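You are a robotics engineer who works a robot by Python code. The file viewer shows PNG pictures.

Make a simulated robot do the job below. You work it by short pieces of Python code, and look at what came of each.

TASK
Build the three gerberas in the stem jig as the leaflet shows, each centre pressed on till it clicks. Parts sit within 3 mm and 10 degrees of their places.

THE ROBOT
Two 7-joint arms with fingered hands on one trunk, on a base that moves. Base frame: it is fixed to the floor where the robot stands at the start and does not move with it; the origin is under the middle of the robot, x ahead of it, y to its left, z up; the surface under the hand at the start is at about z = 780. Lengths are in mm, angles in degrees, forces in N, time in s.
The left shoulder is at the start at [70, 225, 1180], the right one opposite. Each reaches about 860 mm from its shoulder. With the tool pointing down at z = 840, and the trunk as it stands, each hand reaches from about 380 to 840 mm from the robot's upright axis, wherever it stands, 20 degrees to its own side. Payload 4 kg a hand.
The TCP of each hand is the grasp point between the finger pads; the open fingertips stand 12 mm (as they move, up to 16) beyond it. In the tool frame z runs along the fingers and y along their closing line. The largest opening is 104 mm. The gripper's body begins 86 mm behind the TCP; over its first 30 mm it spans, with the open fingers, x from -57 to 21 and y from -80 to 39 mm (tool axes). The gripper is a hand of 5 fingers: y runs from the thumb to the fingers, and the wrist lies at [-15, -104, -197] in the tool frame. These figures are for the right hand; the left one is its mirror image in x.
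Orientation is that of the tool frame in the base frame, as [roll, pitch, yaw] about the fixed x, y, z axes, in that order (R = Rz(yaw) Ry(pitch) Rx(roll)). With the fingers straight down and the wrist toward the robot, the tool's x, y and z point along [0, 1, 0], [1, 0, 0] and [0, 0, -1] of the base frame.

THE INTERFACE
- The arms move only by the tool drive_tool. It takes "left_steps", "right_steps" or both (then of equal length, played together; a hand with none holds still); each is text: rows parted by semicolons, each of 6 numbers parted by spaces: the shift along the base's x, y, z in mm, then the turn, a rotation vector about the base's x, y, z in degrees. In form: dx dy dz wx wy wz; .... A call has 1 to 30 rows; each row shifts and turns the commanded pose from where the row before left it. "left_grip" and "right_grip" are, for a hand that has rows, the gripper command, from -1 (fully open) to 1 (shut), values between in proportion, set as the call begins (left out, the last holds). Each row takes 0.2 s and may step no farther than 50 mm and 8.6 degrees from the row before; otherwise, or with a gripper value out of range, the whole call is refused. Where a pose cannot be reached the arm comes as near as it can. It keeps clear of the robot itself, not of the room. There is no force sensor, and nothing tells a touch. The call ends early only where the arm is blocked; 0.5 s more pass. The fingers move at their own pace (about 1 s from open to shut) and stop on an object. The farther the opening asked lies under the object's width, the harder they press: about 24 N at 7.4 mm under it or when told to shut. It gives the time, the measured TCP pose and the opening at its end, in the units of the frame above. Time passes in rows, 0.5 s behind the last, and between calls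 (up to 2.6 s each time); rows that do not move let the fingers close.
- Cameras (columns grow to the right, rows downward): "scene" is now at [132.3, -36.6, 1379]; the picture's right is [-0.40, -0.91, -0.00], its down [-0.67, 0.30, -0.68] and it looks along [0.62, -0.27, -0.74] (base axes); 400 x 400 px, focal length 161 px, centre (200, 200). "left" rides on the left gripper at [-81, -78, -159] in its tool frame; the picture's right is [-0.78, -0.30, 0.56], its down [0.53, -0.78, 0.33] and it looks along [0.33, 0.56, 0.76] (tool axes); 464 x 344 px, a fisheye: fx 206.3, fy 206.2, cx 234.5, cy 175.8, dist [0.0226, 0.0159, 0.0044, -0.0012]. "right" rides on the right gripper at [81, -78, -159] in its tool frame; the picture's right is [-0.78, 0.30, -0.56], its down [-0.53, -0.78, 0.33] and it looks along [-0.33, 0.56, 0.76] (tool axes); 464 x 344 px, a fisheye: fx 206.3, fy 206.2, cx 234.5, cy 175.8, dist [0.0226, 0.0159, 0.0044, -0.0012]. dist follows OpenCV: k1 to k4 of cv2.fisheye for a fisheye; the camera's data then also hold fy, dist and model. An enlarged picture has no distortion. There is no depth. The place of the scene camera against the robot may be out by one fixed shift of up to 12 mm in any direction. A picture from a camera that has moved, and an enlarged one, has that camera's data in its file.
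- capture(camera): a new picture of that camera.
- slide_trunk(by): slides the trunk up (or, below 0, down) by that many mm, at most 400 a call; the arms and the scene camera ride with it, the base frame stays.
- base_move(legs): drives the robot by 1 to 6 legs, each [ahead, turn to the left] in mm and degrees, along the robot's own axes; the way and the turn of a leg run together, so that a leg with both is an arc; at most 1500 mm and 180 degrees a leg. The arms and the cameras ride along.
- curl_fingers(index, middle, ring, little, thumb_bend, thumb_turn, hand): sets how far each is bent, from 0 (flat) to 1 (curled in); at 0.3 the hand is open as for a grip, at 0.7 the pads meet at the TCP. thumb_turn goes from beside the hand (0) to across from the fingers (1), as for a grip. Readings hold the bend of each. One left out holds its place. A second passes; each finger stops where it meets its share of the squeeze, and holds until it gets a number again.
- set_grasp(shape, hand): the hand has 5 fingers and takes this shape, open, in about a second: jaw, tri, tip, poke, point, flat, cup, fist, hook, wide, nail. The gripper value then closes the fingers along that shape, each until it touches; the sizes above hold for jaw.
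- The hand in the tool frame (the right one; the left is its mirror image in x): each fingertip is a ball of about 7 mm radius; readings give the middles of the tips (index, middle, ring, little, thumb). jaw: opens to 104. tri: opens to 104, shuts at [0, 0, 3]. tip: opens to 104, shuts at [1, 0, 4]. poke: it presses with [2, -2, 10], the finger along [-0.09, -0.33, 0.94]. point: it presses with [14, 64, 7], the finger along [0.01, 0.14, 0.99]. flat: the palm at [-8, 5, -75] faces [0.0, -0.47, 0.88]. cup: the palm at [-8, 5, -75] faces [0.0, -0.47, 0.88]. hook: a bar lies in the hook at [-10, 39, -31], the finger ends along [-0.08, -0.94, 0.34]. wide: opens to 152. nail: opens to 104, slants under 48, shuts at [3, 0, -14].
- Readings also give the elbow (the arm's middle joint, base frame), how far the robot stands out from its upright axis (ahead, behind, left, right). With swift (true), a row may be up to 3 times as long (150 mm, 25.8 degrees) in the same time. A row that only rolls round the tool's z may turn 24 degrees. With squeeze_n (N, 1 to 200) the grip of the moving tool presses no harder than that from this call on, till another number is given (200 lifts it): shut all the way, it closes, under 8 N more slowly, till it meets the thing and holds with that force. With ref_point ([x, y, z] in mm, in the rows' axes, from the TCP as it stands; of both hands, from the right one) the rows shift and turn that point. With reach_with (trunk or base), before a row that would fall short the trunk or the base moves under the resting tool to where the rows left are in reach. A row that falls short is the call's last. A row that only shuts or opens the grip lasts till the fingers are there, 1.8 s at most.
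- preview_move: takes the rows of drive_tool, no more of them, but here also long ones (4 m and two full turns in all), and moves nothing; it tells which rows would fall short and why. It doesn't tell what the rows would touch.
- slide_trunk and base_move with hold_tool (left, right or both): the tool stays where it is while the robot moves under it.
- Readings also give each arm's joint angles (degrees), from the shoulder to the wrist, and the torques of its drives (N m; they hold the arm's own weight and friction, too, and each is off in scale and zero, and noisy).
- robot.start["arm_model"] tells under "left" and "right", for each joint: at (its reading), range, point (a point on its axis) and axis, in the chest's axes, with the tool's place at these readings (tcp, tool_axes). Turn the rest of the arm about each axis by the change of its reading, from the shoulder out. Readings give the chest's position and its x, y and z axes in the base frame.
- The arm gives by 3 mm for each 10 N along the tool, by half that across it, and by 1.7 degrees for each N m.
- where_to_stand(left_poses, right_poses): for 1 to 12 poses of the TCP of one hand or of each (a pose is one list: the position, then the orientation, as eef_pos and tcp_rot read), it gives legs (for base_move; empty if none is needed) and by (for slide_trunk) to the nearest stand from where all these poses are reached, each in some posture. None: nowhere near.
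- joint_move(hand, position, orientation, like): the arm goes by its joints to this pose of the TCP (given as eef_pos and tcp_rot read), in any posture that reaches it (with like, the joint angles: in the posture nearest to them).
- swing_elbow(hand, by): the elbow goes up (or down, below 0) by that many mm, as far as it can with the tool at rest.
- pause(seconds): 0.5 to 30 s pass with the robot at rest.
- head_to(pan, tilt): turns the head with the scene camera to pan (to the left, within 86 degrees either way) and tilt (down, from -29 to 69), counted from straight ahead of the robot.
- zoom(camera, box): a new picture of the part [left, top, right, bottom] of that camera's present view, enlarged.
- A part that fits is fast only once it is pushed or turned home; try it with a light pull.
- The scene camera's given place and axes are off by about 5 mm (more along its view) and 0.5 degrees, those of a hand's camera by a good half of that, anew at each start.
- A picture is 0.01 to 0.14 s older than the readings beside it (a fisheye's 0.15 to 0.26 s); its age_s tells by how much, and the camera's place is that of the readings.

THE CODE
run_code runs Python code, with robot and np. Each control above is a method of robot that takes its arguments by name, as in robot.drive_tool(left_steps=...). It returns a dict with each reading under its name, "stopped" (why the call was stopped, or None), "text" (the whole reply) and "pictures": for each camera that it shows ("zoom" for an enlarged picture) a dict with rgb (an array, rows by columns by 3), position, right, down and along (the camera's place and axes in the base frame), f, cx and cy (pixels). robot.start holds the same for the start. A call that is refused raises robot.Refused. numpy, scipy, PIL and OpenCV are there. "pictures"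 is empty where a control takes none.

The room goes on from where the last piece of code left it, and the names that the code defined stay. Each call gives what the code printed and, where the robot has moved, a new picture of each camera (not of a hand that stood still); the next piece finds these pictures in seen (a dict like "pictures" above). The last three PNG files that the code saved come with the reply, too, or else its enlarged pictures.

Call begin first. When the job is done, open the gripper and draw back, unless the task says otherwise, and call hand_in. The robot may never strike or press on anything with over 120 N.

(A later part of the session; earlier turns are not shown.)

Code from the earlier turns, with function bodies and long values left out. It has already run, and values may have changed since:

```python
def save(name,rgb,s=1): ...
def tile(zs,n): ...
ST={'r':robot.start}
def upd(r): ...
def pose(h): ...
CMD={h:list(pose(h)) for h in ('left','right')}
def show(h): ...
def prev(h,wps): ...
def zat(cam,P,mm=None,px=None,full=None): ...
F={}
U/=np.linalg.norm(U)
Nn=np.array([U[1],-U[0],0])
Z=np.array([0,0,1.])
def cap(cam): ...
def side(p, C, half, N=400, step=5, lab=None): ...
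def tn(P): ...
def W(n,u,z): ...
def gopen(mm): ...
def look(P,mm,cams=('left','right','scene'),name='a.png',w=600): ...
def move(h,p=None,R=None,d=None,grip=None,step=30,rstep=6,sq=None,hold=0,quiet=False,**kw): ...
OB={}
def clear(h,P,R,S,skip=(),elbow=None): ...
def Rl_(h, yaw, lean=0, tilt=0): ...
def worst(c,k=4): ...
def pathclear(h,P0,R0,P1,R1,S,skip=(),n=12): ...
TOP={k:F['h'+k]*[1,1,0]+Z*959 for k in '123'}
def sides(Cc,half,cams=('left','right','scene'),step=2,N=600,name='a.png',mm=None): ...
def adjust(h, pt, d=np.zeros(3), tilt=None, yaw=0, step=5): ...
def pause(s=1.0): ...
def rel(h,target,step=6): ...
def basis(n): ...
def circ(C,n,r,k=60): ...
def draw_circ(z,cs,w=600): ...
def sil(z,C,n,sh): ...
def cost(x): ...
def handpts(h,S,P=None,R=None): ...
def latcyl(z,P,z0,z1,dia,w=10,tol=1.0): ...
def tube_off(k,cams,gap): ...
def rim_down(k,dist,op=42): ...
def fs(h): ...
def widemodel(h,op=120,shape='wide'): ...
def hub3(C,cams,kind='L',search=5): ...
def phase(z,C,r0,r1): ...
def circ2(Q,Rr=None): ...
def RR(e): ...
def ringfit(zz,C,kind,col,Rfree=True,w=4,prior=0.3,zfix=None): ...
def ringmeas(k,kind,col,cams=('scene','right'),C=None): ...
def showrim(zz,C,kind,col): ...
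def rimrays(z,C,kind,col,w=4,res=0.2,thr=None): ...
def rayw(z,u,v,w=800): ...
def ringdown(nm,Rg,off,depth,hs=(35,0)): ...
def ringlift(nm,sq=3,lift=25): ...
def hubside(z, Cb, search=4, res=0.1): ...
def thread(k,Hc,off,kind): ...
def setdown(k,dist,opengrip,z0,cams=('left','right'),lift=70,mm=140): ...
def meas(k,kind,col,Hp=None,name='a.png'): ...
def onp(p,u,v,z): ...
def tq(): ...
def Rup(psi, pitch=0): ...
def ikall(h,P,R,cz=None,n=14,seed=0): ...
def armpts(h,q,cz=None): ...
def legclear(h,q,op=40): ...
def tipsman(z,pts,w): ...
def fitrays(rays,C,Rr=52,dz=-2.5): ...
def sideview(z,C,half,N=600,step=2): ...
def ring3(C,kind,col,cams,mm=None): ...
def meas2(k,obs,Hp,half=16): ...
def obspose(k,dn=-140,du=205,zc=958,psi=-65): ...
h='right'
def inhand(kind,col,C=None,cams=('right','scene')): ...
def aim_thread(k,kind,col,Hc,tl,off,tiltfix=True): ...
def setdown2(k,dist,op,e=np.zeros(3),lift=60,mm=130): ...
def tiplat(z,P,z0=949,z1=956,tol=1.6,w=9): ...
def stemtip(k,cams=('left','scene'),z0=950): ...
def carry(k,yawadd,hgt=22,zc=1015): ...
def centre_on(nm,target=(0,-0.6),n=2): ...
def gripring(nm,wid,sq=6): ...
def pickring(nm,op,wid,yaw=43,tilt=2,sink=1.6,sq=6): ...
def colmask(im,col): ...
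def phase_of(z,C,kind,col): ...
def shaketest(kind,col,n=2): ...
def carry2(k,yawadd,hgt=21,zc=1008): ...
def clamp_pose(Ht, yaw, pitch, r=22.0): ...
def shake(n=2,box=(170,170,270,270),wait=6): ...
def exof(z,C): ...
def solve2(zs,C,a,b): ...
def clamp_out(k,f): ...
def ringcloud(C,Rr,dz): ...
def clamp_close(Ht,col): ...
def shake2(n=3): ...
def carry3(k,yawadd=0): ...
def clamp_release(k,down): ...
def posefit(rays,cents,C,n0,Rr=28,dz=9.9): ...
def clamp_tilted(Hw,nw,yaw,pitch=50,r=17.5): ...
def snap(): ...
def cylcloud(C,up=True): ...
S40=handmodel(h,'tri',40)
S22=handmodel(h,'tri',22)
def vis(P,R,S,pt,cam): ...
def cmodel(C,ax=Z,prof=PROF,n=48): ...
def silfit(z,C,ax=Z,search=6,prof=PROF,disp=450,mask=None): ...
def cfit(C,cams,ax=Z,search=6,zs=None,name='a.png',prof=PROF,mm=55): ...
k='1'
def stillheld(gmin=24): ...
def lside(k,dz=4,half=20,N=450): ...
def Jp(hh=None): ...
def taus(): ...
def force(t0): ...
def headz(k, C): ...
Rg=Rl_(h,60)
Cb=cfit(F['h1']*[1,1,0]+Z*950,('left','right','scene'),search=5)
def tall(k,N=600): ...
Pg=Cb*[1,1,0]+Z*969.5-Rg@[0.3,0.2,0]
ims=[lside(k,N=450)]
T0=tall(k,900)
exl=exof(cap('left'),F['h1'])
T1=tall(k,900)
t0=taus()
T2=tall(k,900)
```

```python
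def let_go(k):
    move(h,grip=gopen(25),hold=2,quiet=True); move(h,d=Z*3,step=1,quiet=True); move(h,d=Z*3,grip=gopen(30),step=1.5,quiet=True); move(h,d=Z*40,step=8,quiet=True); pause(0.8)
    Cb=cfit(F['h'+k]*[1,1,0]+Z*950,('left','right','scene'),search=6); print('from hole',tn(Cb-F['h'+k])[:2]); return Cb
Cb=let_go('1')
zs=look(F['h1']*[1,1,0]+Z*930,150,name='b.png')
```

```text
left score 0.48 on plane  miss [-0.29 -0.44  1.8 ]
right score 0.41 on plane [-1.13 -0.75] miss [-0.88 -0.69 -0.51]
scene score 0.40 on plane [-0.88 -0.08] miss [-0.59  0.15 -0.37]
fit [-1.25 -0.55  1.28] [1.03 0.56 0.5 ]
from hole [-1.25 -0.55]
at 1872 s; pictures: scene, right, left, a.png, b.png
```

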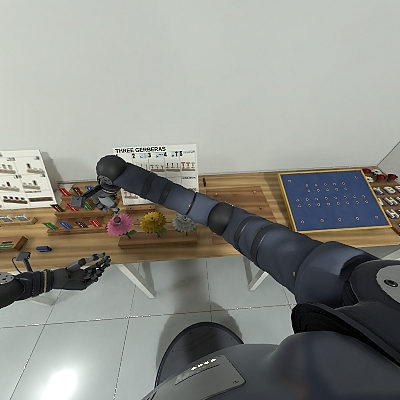

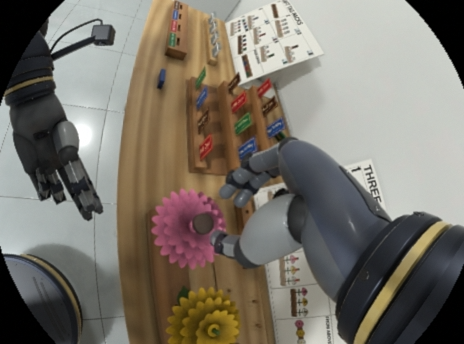

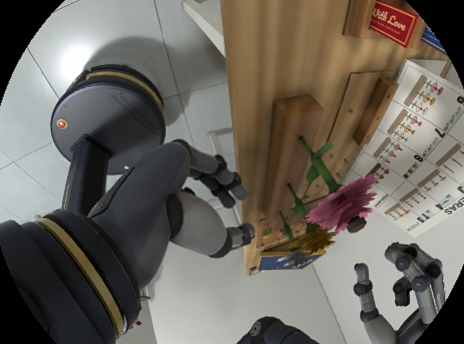

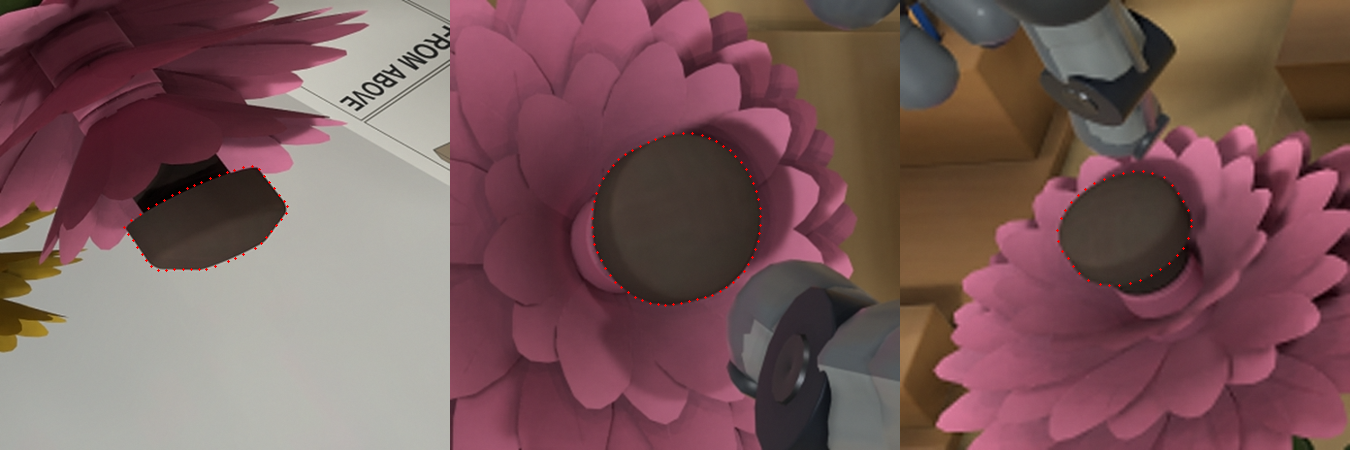

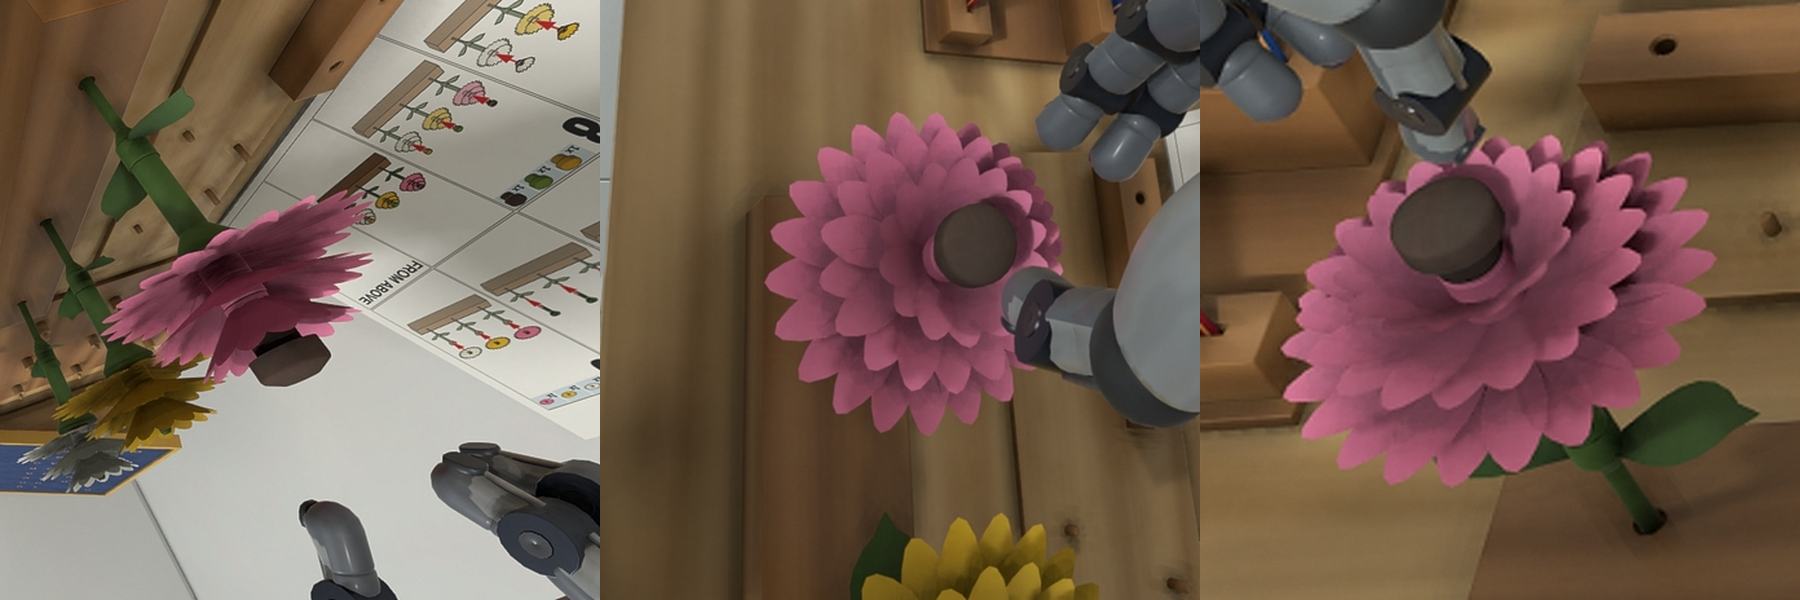

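```python
OB['C1']=cylcloud(Cb); OB.pop('Cd',None)
Rg=Rl_(h,-12); Pg=F['Co']+Z*17.6
wps=[(W(545,290,1025),Rl_(h,50,0,10)),(W(560,200,1030),Rl_(h,35,0,35)),(W(580,-60,1030),Rl_(h,15,0,45)),(W(540,-175,920),Rl_(h,0,0,30)),(Pg+Z*50,Rg)]
prev(h,wps)
p0,R0=CMD[h]
for p1,R1 in wps:
    print(pathclear(h,p0,R0,p1,R1,S40)); p0,R0=p1,R1
print(worst(clear(h,Pg,Rg,S40,skip=('Co',))),worst(clear(h,Pg,Rg,S22,skip=('Co',))))
for p1,R1 in wps: move(h,p1,R1,step=25,rstep=4,grip=gopen(38))
rel(h,Pg+Z*45); fs(h)
P,R=obspose('3',dn=-150,zc=990,psi=-58); move('left',P,R,step=20); pause(0.6)
Cn=cfit(F['Co'],('left','right','scene'),search=5)
```

```text
every row is in reach
right fingertips at the last pose, as now bent (base frame): [[438.0, -353.0, 849.0], [428.0, -368.0, 849.0], [395.0, -366.0, 908.0], [388.0, -375.0, 915.0], [395.0, -336.0, 850.0]]
[('C1', 37.7), ('S1', 44.4), ('stem1', 50.5), ('M1', 57.7), ('L1', 74.9)]
[('S2', 45.8), ('C1', 47.8), ('stem2', 48.9), ('S1', 51.0), ('M2', 59.7)]
[('S3', 43.2), ('S2', 44.9), ('stem2', 48.9), ('stem3', 50.6), ('M3', 55.8)]
[('Co', 89.7), ('Cg', 90.8), ('M3', 98.2), ('S3', 98.4), ('L3', 100.2)]
[('Co', 42.1), ('Cg', 42.3), ('pegs', 46.7), ('table', 58.6), ('M3', 119.4)]
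[('table', 8.6), ('Cg', 11.3), ('pegs', 20.3), ('L3', 94.3)] [('Cg', 4.9), ('table', 8.6), ('pegs', 17.5), ('L3', 94.3)]
right t 1873.2 pos [ 608.4   82.7 1023.5] err [-3.12 -1.96 -1.5 ] rerr [ 0.48  0.16 -0.06] open 36.8 q [ 52.   4. -49.  88.  24. -76.  26.]
right t 1875.2 pos [ 591.1   -6.9 1028.3] err [-3.52 -1.89 -1.7 ] rerr [ 0.26  0.17 -0.06] open 36.8 q [ 33.  18. -48. 113.  -9. -64.  45.]
right t 1878.0 pos [ 522.6 -256.3 1027.8] err [-1.29 -0.3  -2.2 ] rerr [ 0.4  -0.03  0.24] open 36.8 q [  1.  49. -24. 134. -25. -56.  68.]
right t 1879.8 pos [ 445.6 -351.1  918.1] err [-1.15 -0.9  -1.9 ] rerr [ 0.22  0.02 -0.06] open 36.8 q [-21.  55. -15. 131. -25. -62.  81.]
right t 1882.0 pos [ 415.8 -348.9  853.5] err [-1.04 -1.36 -1.4 ] rerr [ 0.31 -0.08 -0.26] open 36.8 q [ -7.  52. -17. 125.  10. -80.  71.]
right miss [-0.3  -0.17  0.1 ]
tri [0.56, 0.55, 0.95, 0.96, 0.56, 1.0] [  9.   25.    4.   -9.2  26.3   3.6 -24.6  -7.5 -54.1 -35.9  -7.6 -61.7  -0.1 -27.    3.1] 36.8
left t 1886.4 pos [394.7 -55.2 912.2] err [-0.34  0.95  0.2 ] rerr [-0.02  0.1  -0.06] open 21.4 q [  80.   32. -128.  116.  -11.  -15. -100.]
left score 0.37 on plane [1.68 2.99] miss [ 2.28  1.08 -0.83]
right score 0.35 on plane [2.9  1.41] miss [2.85 1.49 0.19]
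scene score 0.33 on plane [3.18 0.15] miss [2.48 0.52 1.25]
fit [ 3.1   0.39 -0.98] [0.61 0.57 0.7 ]
at 1887 s; pictures: scene, right, left, a.png
```

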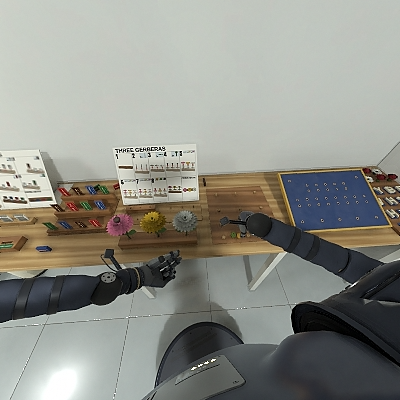

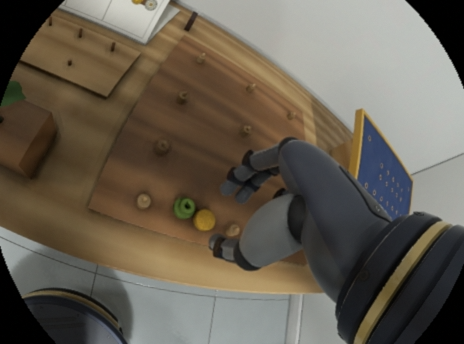

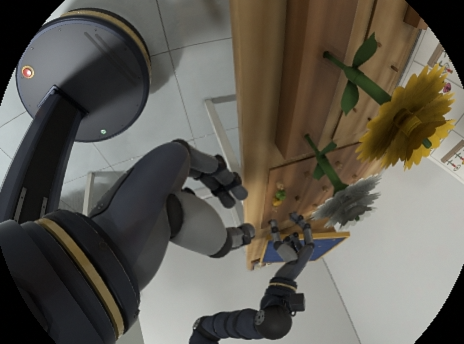

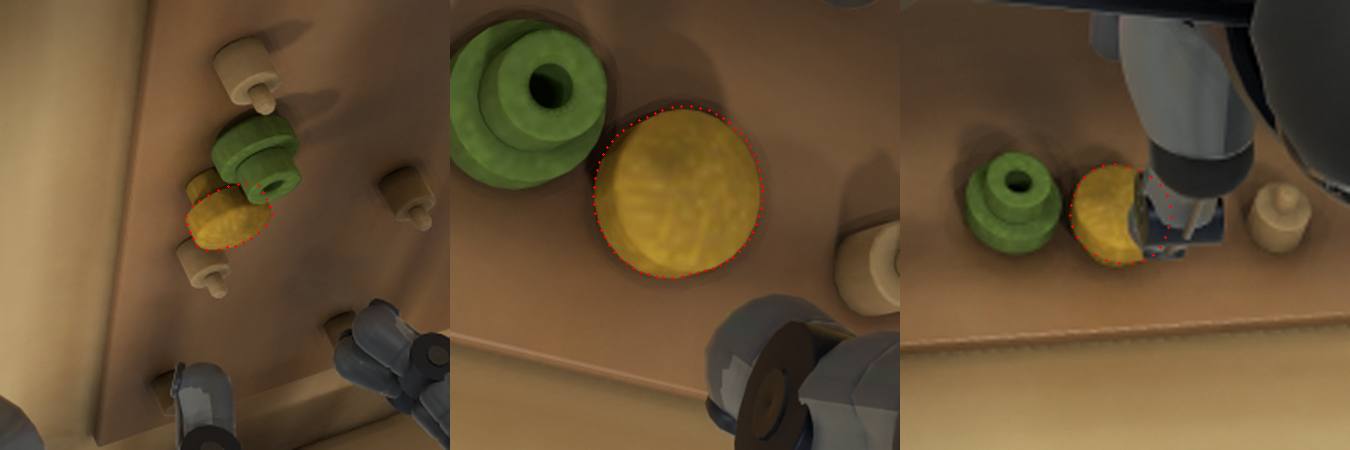

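```python
F['Co']=F['Co']+2.7*Nn+0.7*U; OB['Co']=cylcloud(F['Co'])
Pg=F['Co']+Z*17.8
rel(h,Pg+Z*20,step=6); rel(h,Pg+Z*5,step=3); rel(h,Pg,step=2); fs(h); tq()
Cn=cfit(F['Co'],('left','right'),search=3)
P,R=pose(h); print(R.T@(F['Co']-P))
```

```text
right miss [-1.59  0.81  0.4 ]
right miss [ 1.42 -0.43 -1.4 ]
right miss [-0.08 -0.98  1.  ]
tri [0.56, 0.55, 0.95, 0.96, 0.56, 1.0] [  9.   25.    4.   -9.2  26.3   3.6 -24.6  -7.5 -54.1 -35.9  -7.6 -61.7  -0.1 -27.    3.1] 36.8
[ 4.36  5.16  3.13  7.56 -0.45  0.33  0.06] [ 419.2 -348.7  806.1] [  9.   25.    4.   -0.1 -27.    3.1]
left score 0.34 on plane [-0.91  2.34] miss [-0.27  0.3  -0.88]
right score 0.35 on plane [ 1.06 -0.05] miss [0.96 0.11 0.28]
fit [ 0.78 -0.79 -1.25] [0.7 0.7]
[ 0.87 -0.13 18.8 ]
at 1892 s; pictures: scene, right, left, a.png
```

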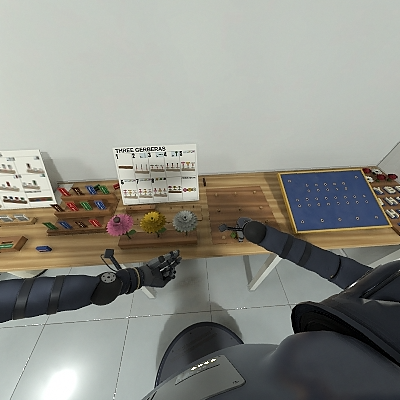

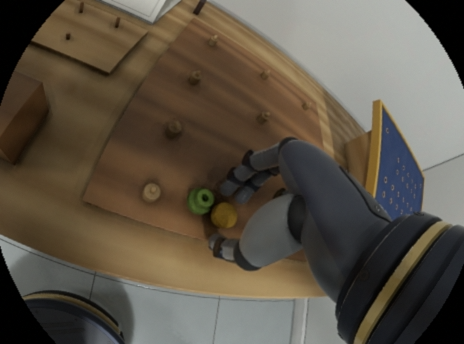

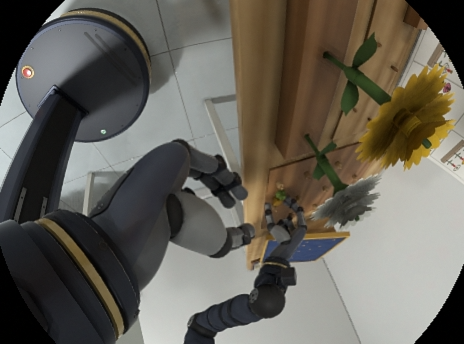

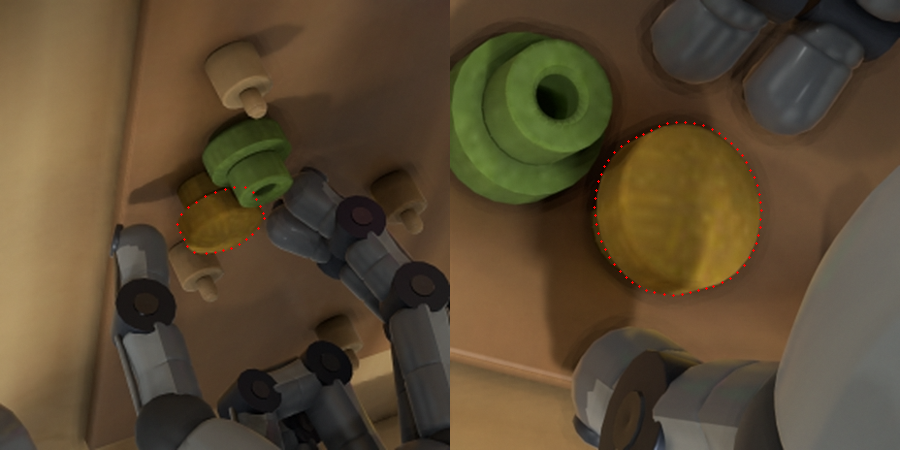

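```python
move(h,d=R@[0.7,0.7,0.6],step=1,quiet=True); pause(0.4); show(h)
move(h,grip=1,sq=5,hold=8,quiet=True); pause(0.5); fs(h); tq()
move(h,d=Z*20,step=4,quiet=True); pause(0.6); fs(h)
P,R=pose(h); Cn=cfit(P+R@[0,0,18],('left','right'),search=4); print(R.T@(Cn-P))
```

```text
right t 1893.5 pos [ 420.8 -348.9  805.1] err [-1.18 -2.41 -1.6 ] rerr [ 0.25 -0.16 -0.26] open 36.8 q [ -8.  48. -20. 117.   5. -74.  71.]
tri [0.65, 0.64, 1.0, 1.0, 0.62, 1.0] [  8.6  14.5   4.2  -8.8  15.2   3.  -26.   -4.2 -63.  -36.3  -7.4 -68.9   0.6 -17.7   3.6] 17.6
[ 4.42  5.29  3.21  7.42 -0.46  0.31  0.04] [ 420.7 -348.9  805.1] [  8.6  14.5   4.2   0.6 -17.7   3.6]
tri [0.65, 0.64, 1.0, 1.0, 0.62, 1.0] [  8.6  14.5   4.2  -8.8  15.2   3.  -26.   -4.2 -63.  -36.3  -7.4 -68.9   0.6 -17.7   3.6] 17.6
left score 0.31 on plane [-1.42  0.15] miss [-1.27 -0.33 -0.18]
right score 0.29 on plane [ 0.1  -0.55] miss [ 0.02 -0.42  0.24]
fit [-0.47 -0.76 -0.27] [0.65 0.65]
[-0.85 -0.3  18.26]
at 1899 s; pictures: scene, right, a.png
```

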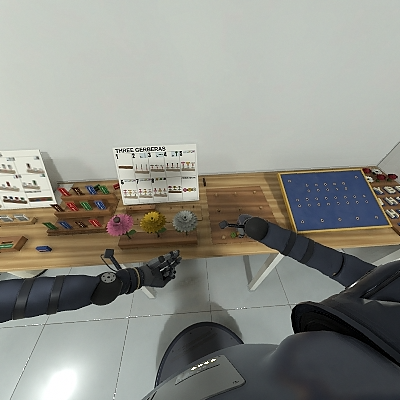

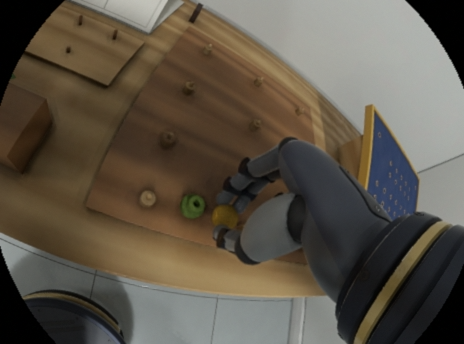

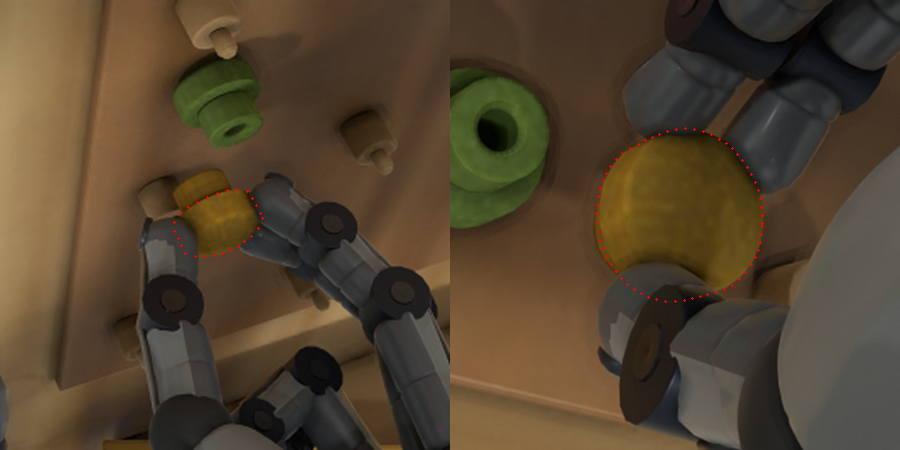

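```python
k='3'
TOP[k]=F['h3']*[1,1,0]-3.0*Nn-4.0*U+Z*959
wps=[(W(570,-170,900),Rl_(h,0,0,25)),(W(610,-70,1015),Rl_(h,15,0,40)),(W(590,50,1018),Rl_(h,25,0,15)),(TOP[k]*[1,1,0]+Z*1005,Rl_(h,40))]
r=prev(h,wps)
for p1,R1_ in wps:
    move(h,p1,R1_,step=16,rstep=3); stillheld()
    q=ST['r'][h+'_joint angles']
    if q[1]>80 and q[0]<10: raise RuntimeError('elbow high')
pause(0.5); fs(h); print(ST['r']['chest position'])
zs=sides(TOP[k]+Z*14,36,N=600,step=4,cams=('left','right','scene'))
```

```text
every row is in reach
right fingertips at the last pose, as now bent (base frame): [[516.0, -118.0, 1000.0], [522.0, -134.0, 1001.0], [509.0, -157.0, 1067.0], [512.0, -169.0, 1073.0], [489.0, -137.0, 1001.0]]
right t 1901.2 pos [ 474.9 -356.3  898.6] err [-1.74 -0.47 -1.4 ] rerr [0.35 0.08 0.14] open 16.6 q [-12.  54. -18. 125. -15. -61.  75.]
right t 1903.6 pos [ 547.1 -277.5 1013.6] err [-1.52 -1.79 -1.4 ] rerr [0.31 0.07 0.14] open 16.9 q [  6.  51. -24. 128. -15. -55.  65.]
right t 1906.0 pos [ 568.7 -156.9 1015.2] err [-2.45 -0.74 -2.8 ] rerr [0.27 0.32 0.04] open 16.3 q [ 36.  35. -38. 119.  19. -81.  43.]
right t 1908.1 pos [ 504.7 -130.9 1002.3] err [-2.99 -0.17 -2.7 ] rerr [-0.04  0.41 -0.16] open 16.5 q [ 40.  36. -39. 121.  38. -90.  33.]
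tri [0.64, 0.65, 1.0, 1.0, 0.62, 1.0] [  9.2  13.9   5.8  -9.2  13.8   2.9 -25.1  -4.4 -63.6 -37.7  -6.1 -69.9  -0.1 -16.9   3.6] 16.5
[1.5, 1.1, 1256.6]
left ex [-0.82 -0.57] elev 4 dist 260
right ex [-0.09 -1.  ] elev 60 dist 218
scene ex [ 0.11 -0.99] elev 52 dist 610
at 1909 s; pictures: scene, right, left, a.png
```

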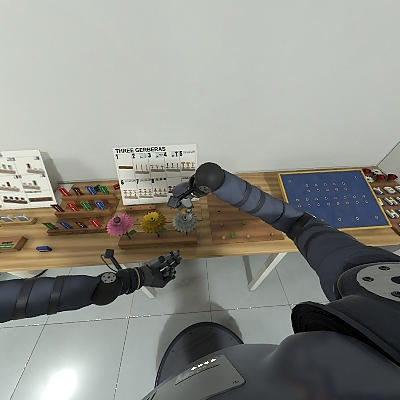

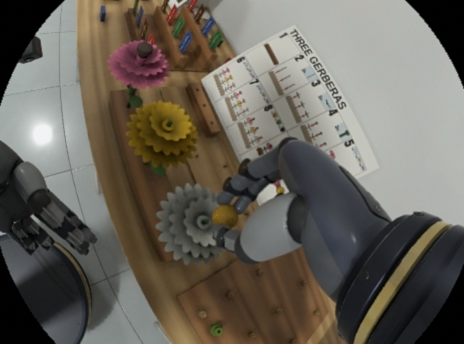

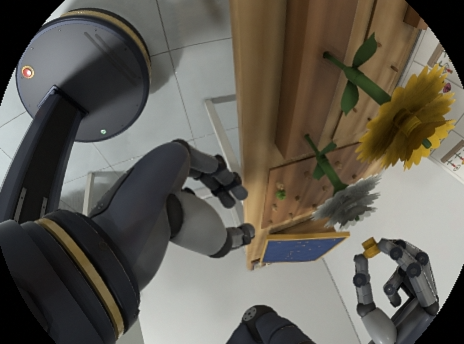

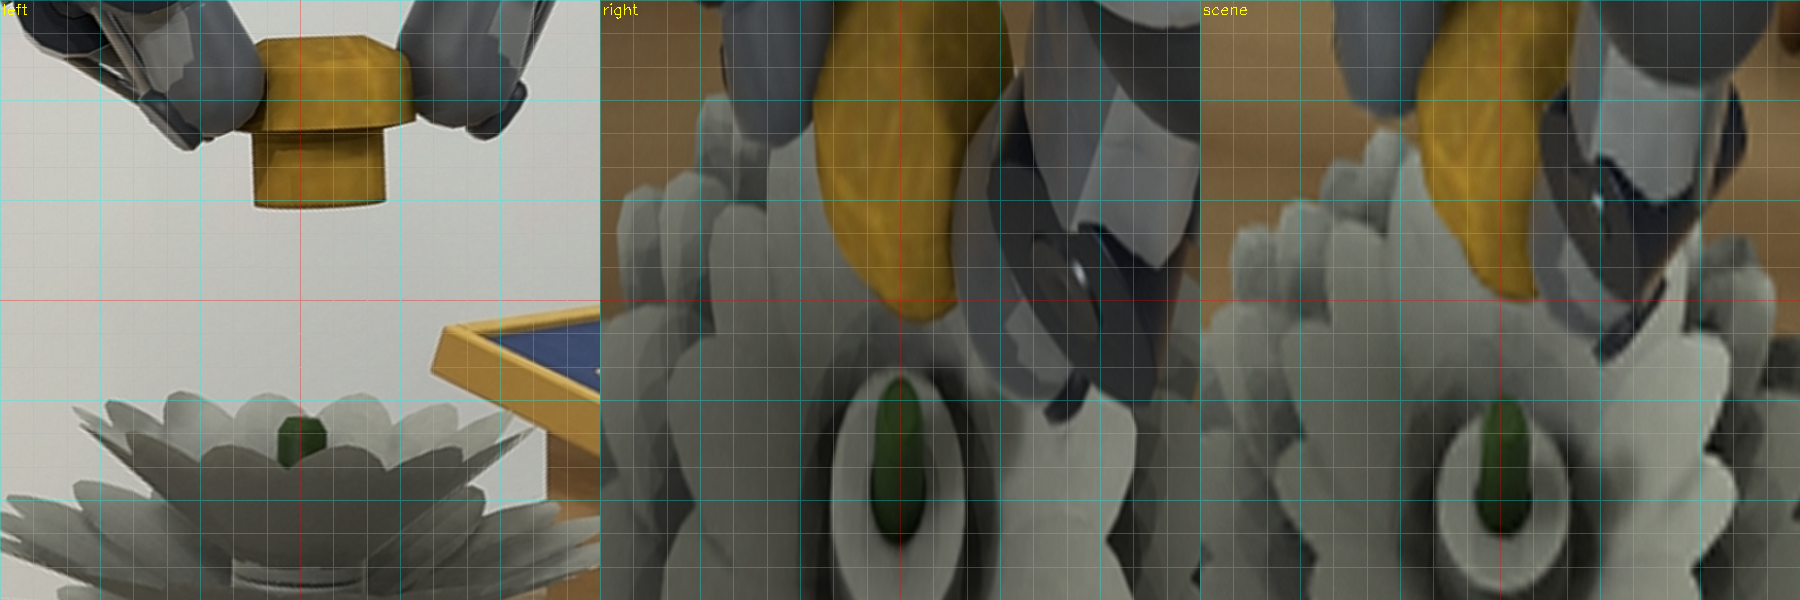

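```python
move(h,grip=1,sq=3.5,hold=2,quiet=True)
off=solve2(zs,TOP[k],2.1,2.45); print(tn(off))
adjust(h,TOP[k]*[1,1,0]+off+Z*984.5,d=-off-Z*10,tilt=0.035*Nn+0.055*U,step=3); show(h); fs(h)
zs2=sides(TOP[k]+Z*12,20,N=600,step=1,cams=('left','right','scene'),name='b.png',mm=50)
```

```text
[-0.9  -2.38  0.  ]
right t 1911.5 pos [ 506.1 -130.4  992.7] err [-2.34 -0.89 -2.26] rerr [ 0.18  0.02 -0.1 ] open 15.3 q [ 36.  37. -39. 122.  35. -84.  34.]
tri [0.64, 0.64, 1.0, 1.0, 0.63, 1.0] [  9.2  13.9   5.8  -8.   15.4   3.9 -24.8  -5.2 -62.6 -37.4  -6.  -67.4  -0.8 -16.5   3.3] 15.3
left ex [-0.82 -0.57] elev 5 dist 261
right ex [-0.02 -1.  ] elev 57 dist 209
scene ex [ 0.11 -0.99] elev 52 dist 612
at 1912 s; pictures: scene, right, left, b.png
```

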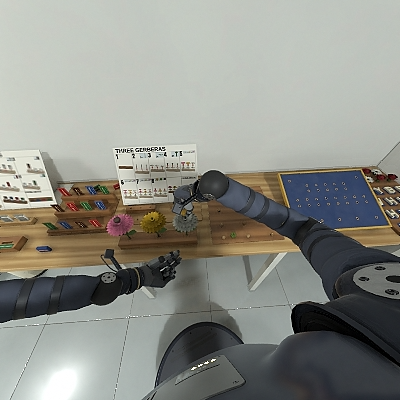

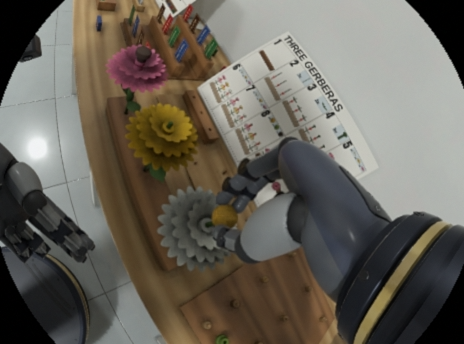

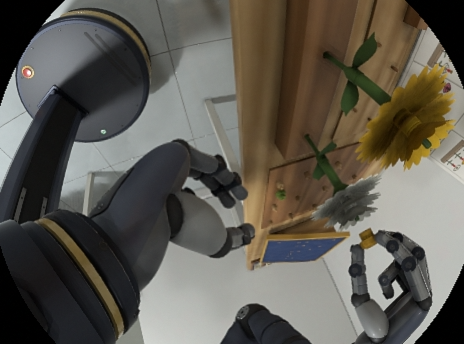

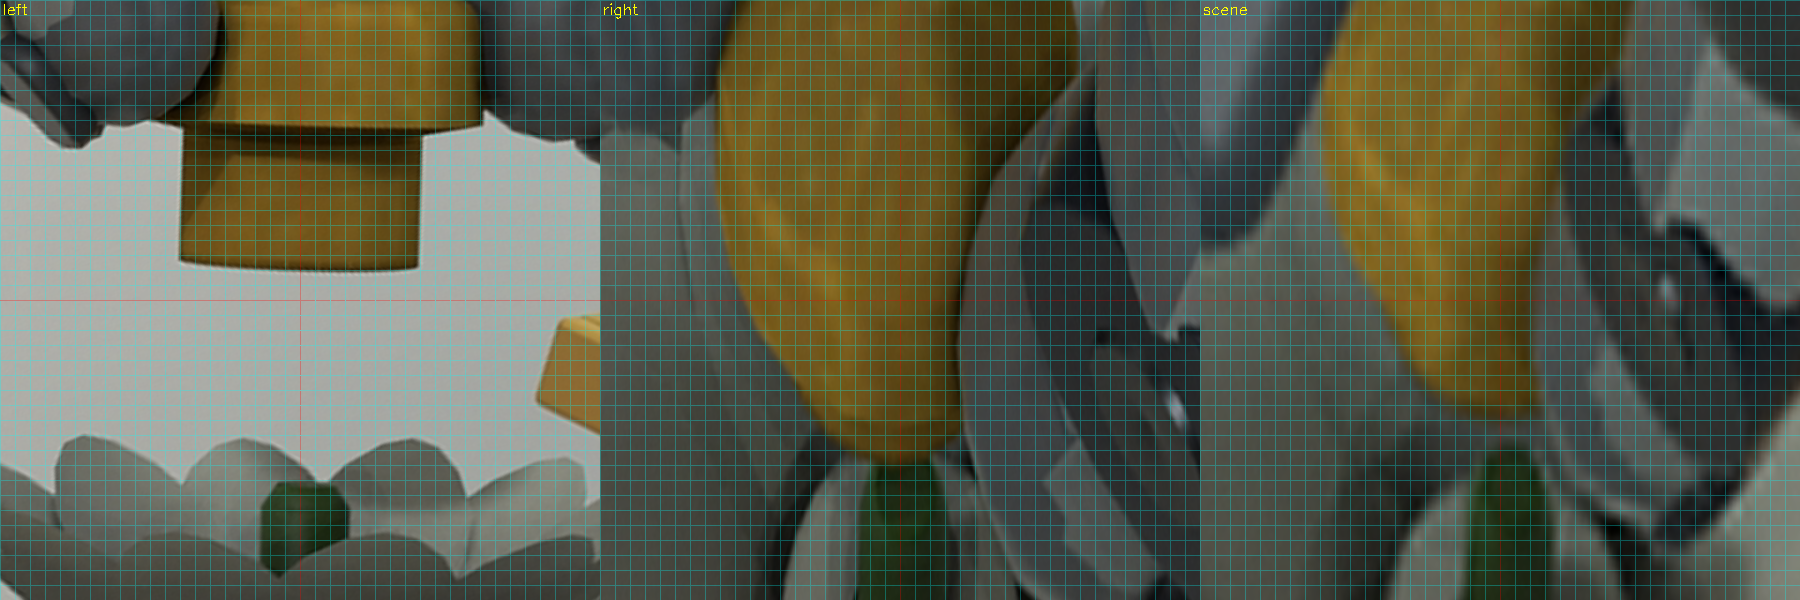

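```python
off=solve2(zs2,TOP[k],-0.35,-0.55); Pa=pose(h)[0].copy()
move(h,d=-off-Z*11.5,step=2,quiet=True); pause(0.7); show(h); print(tn(pose(h)[0]-Pa)); fs(h)
zs2=sides(TOP[k]+Z*6,20,N=600,step=1,cams=('left','right','scene'),name='b.png',mm=50)
```

```text
right t 1913.8 pos [ 507.9 -130.7  980.8] err [-0.31 -0.69 -2.66] rerr [ 0.18  0.02 -0.2 ] open 15.4 q [ 34.  37. -39. 122.  34. -82.  33.]
[  1.79   0.34 -11.9 ]
tri [0.64, 0.64, 1.0, 1.0, 0.63, 1.0] [  9.2  13.9   5.8  -9.1  14.8   4.  -24.8  -5.2 -62.6 -37.4  -6.  -67.4  -0.4 -17.9   3.1] 15.4
left ex [-0.82 -0.57] elev 6 dist 261
right ex [-0.02 -1.  ] elev 57 dist 204
scene ex [ 0.11 -0.99] elev 52 dist 616
at 1914 s; pictures: scene, right, b.png
```

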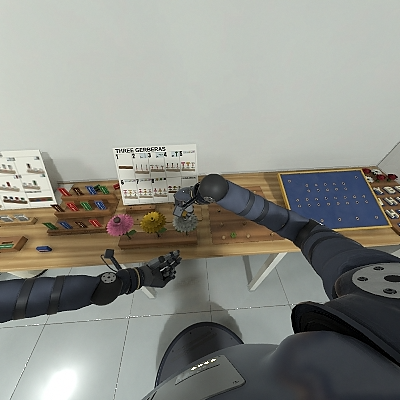

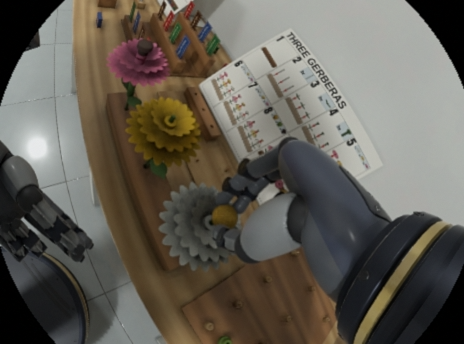

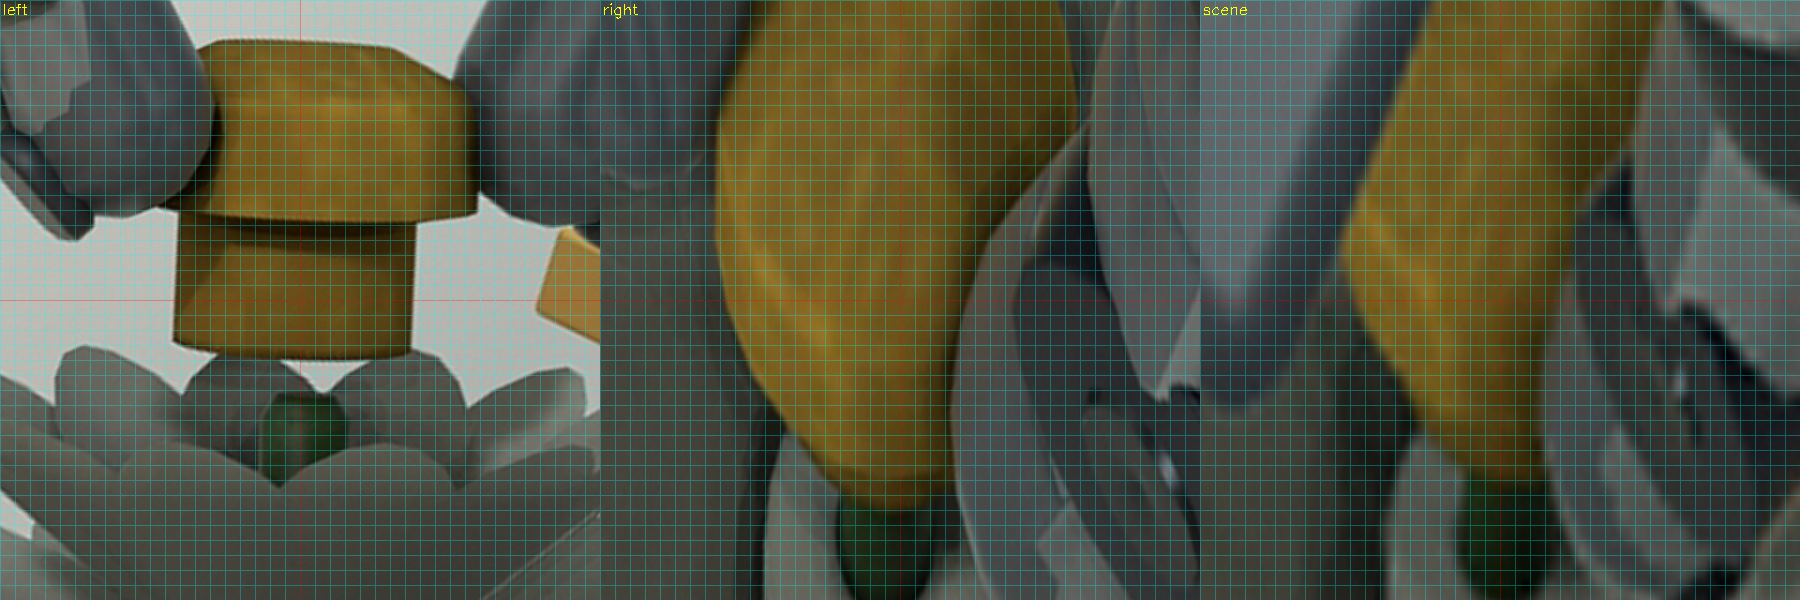

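```python
off=solve2(zs2,TOP[k],-0.75,0.35); print(tn(off))
ims=[]; t0=taus()
for d in (-off-Z*1.5,-Z*4,-Z*2.5):
    move(h,d=d,step=1,quiet=True); pause(0.5); print(pose(h)[0],force(t0)); ims.append(lside(k,N=600))
    if force(t0)[2]>2: break
save('a.png',tile(ims,3)); fs(h)
```

```text
[ 1.18 -0.37  0.  ]
[ 506.1 -130.1  981. ] [-0.44 -0.19  0.65]
[ 505.6 -129.   976. ] [-0.03  0.26 -0.43]
[ 504.8 -127.4  973.4] [-0.16 -0.27  0.67]
tri [0.64, 0.64, 1.0, 1.0, 0.63, 1.0] [  9.3  13.1   4.8  -7.3  14.7   4.1 -24.8  -5.2 -62.6 -37.4  -6.  -67.4   0.5 -17.9   2.9] 14.8
at 1918 s; pictures: scene, right, a.png
```

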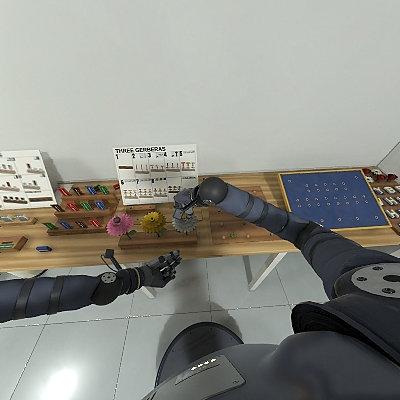

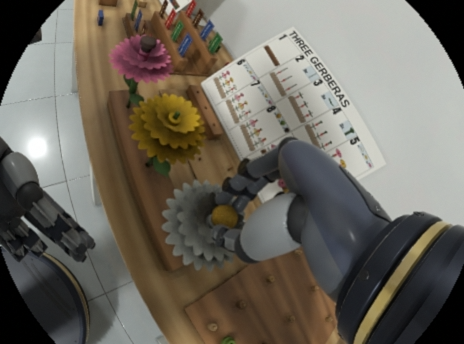

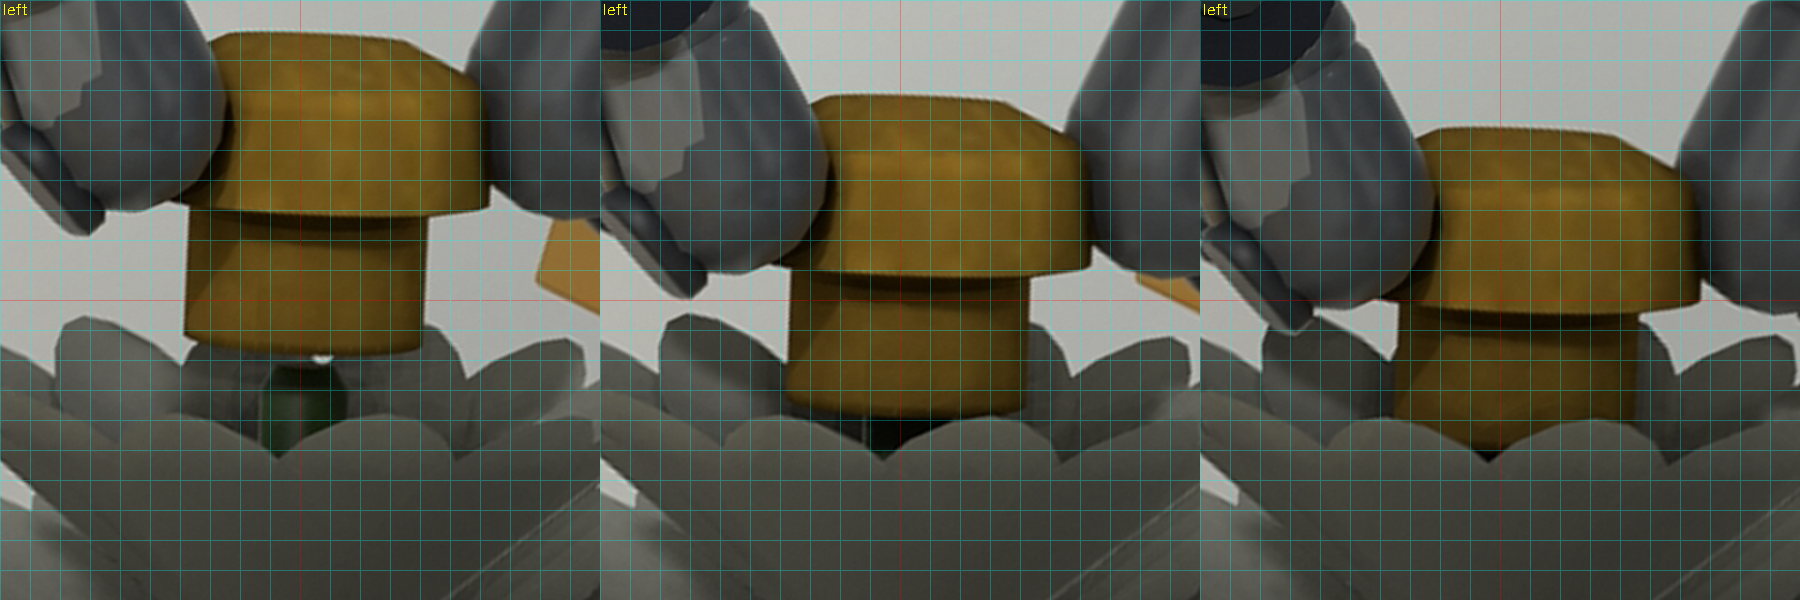

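```python
adjust(h,TOP[k]*[1,1,0]+Z*955,d=3.0*Nn+3.0*U-Z*1,tilt=-0.02*Nn-0.025*U,step=0.8); print(pose(h)[0],force(t0)); t0=taus()
TOP[k]=TOP[k]+2.5*Nn+3*U
ims=[lside(k,N=450)]
for i in range(7):
    move(h,d=-Z*1.1,step=1,quiet=True); pause(0.5); Fv=force(t0); print(pose(h)[0],Fv,np.array(ST['r'][h+'_fingertips'])[[0,1,4]].ravel()); ims.append(lside(k,N=450))
    if Fv[2]>5: break
save('a.png',tile(ims,4))
```

```text
[ 510.5 -127.   974. ] [ 0.04  0.04 -0.12]
[ 510.4 -127.   971.7] [-0.23 -0.39  0.54] [  9.3  13.1   4.8  -7.3  14.7   4.1   0.5 -17.9   2.9]
[ 510.9 -128.3  970.9] [ 0.41  0.41 -0.66] [  9.3  13.1   4.8  -7.3  14.7   4.1   0.5 -17.9   2.9]
[ 510.4 -126.9  969.8] [0.33 0.17 0.18] [  9.3  13.1   4.8  -7.3  14.7   4.1   0.5 -17.9   2.9]
[ 509.5 -126.8  969.4] [-0.28 -0.18  2.68] [  9.3  13.1   4.8  -7.3  14.7   4.1   0.5 -17.9   2.9]
[ 509.5 -126.5  969.1] [-0.44 -0.24  4.16] [  9.3  13.1   4.8  -7.3  14.7   4.1   0.5 -17.9   2.9]
[ 510.8 -125.7  968.2] [-0.22  0.21  5.09] [  9.3  13.1   4.8  -7.3  14.7   4.1   0.  -16.5   3.6]
at 1927 s; pictures: scene, right, left, a.png
```

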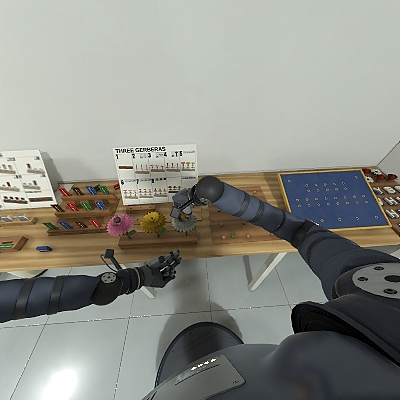

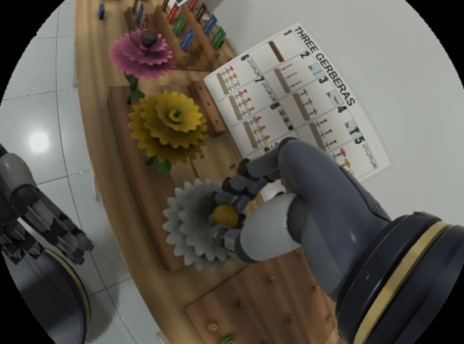

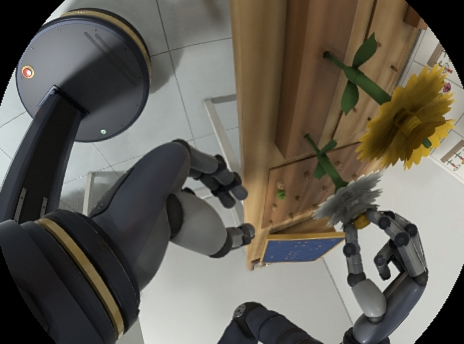

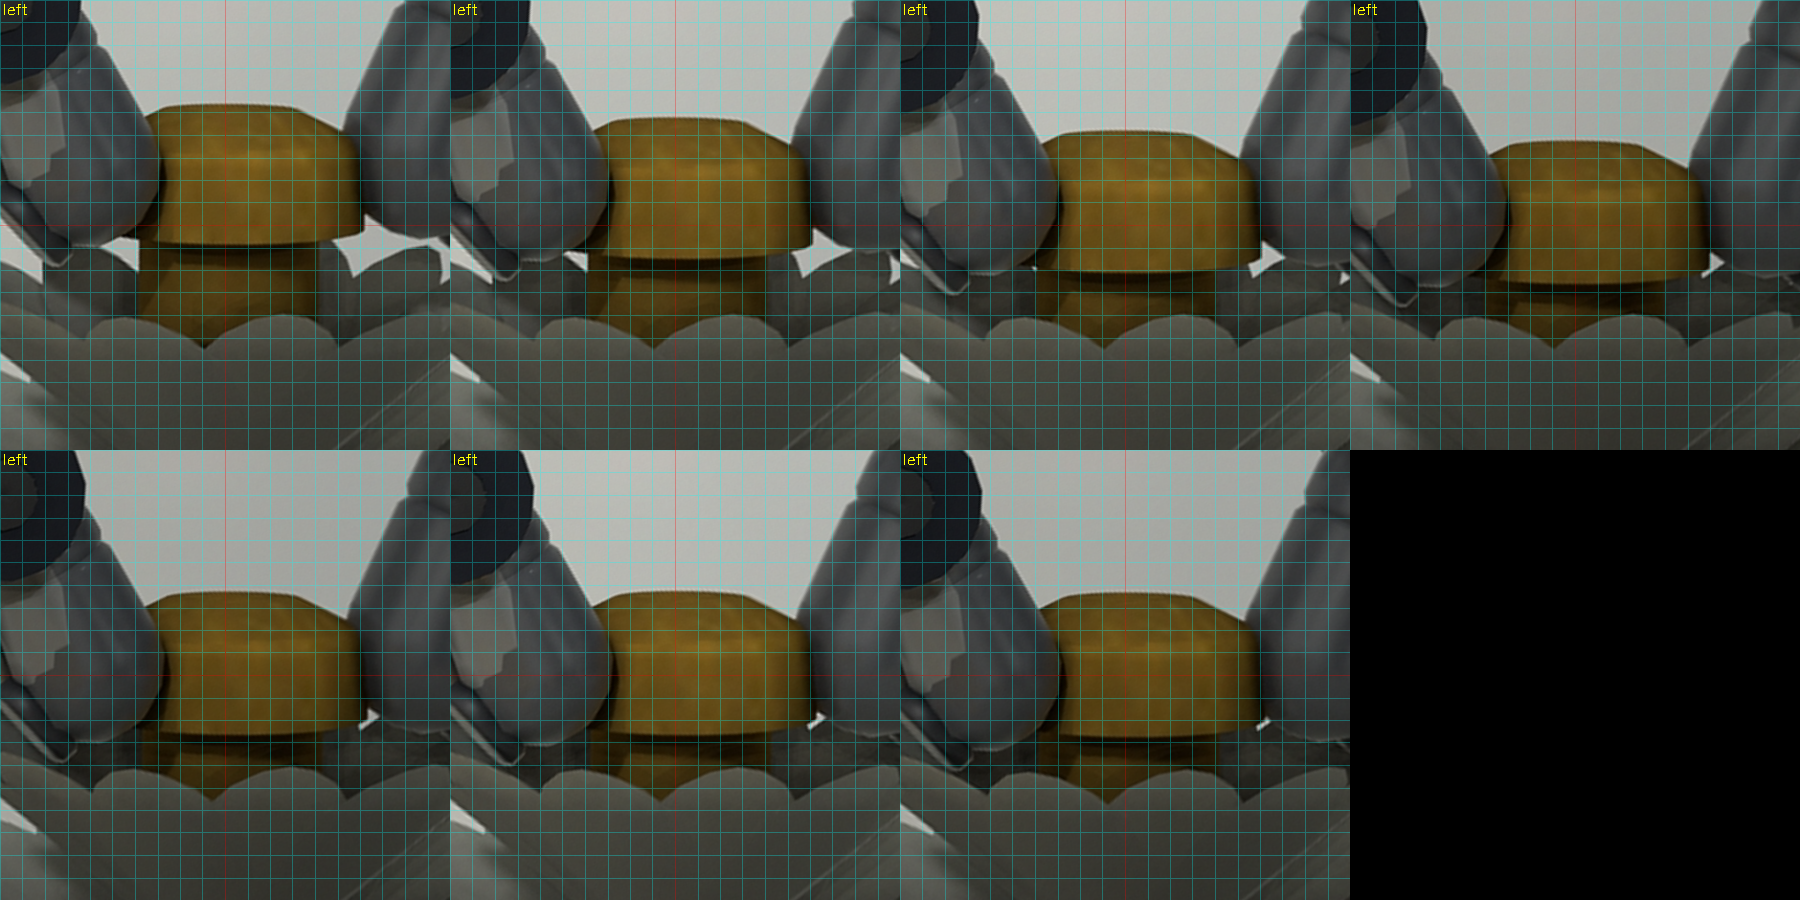

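```python
move(h,d=Z*2.5,step=1,quiet=True); pause(0.5); print(force(t0)); T0=tall(k,900)
move(h,d=Z*4,step=1,quiet=True); pause(1.0); print(force(t0),pose(h)[0]); T1=tall(k,900); fs(h)
save('b.png',tile([T0,T1],2))
```

```text
[-0.32 -0.08  3.15]
[ 0.23  0.42 -0.99] [ 510.9 -127.6  972.4]
tri [0.64, 0.64, 1.0, 1.0, 0.63, 1.0] [  8.4  14.    5.5  -8.6  15.2   3.5 -24.8  -5.2 -62.6 -37.4  -6.  -67.4   0.4 -17.3   2.3] 15.4
at 1931 s; pictures: scene, right, left, b.png
```

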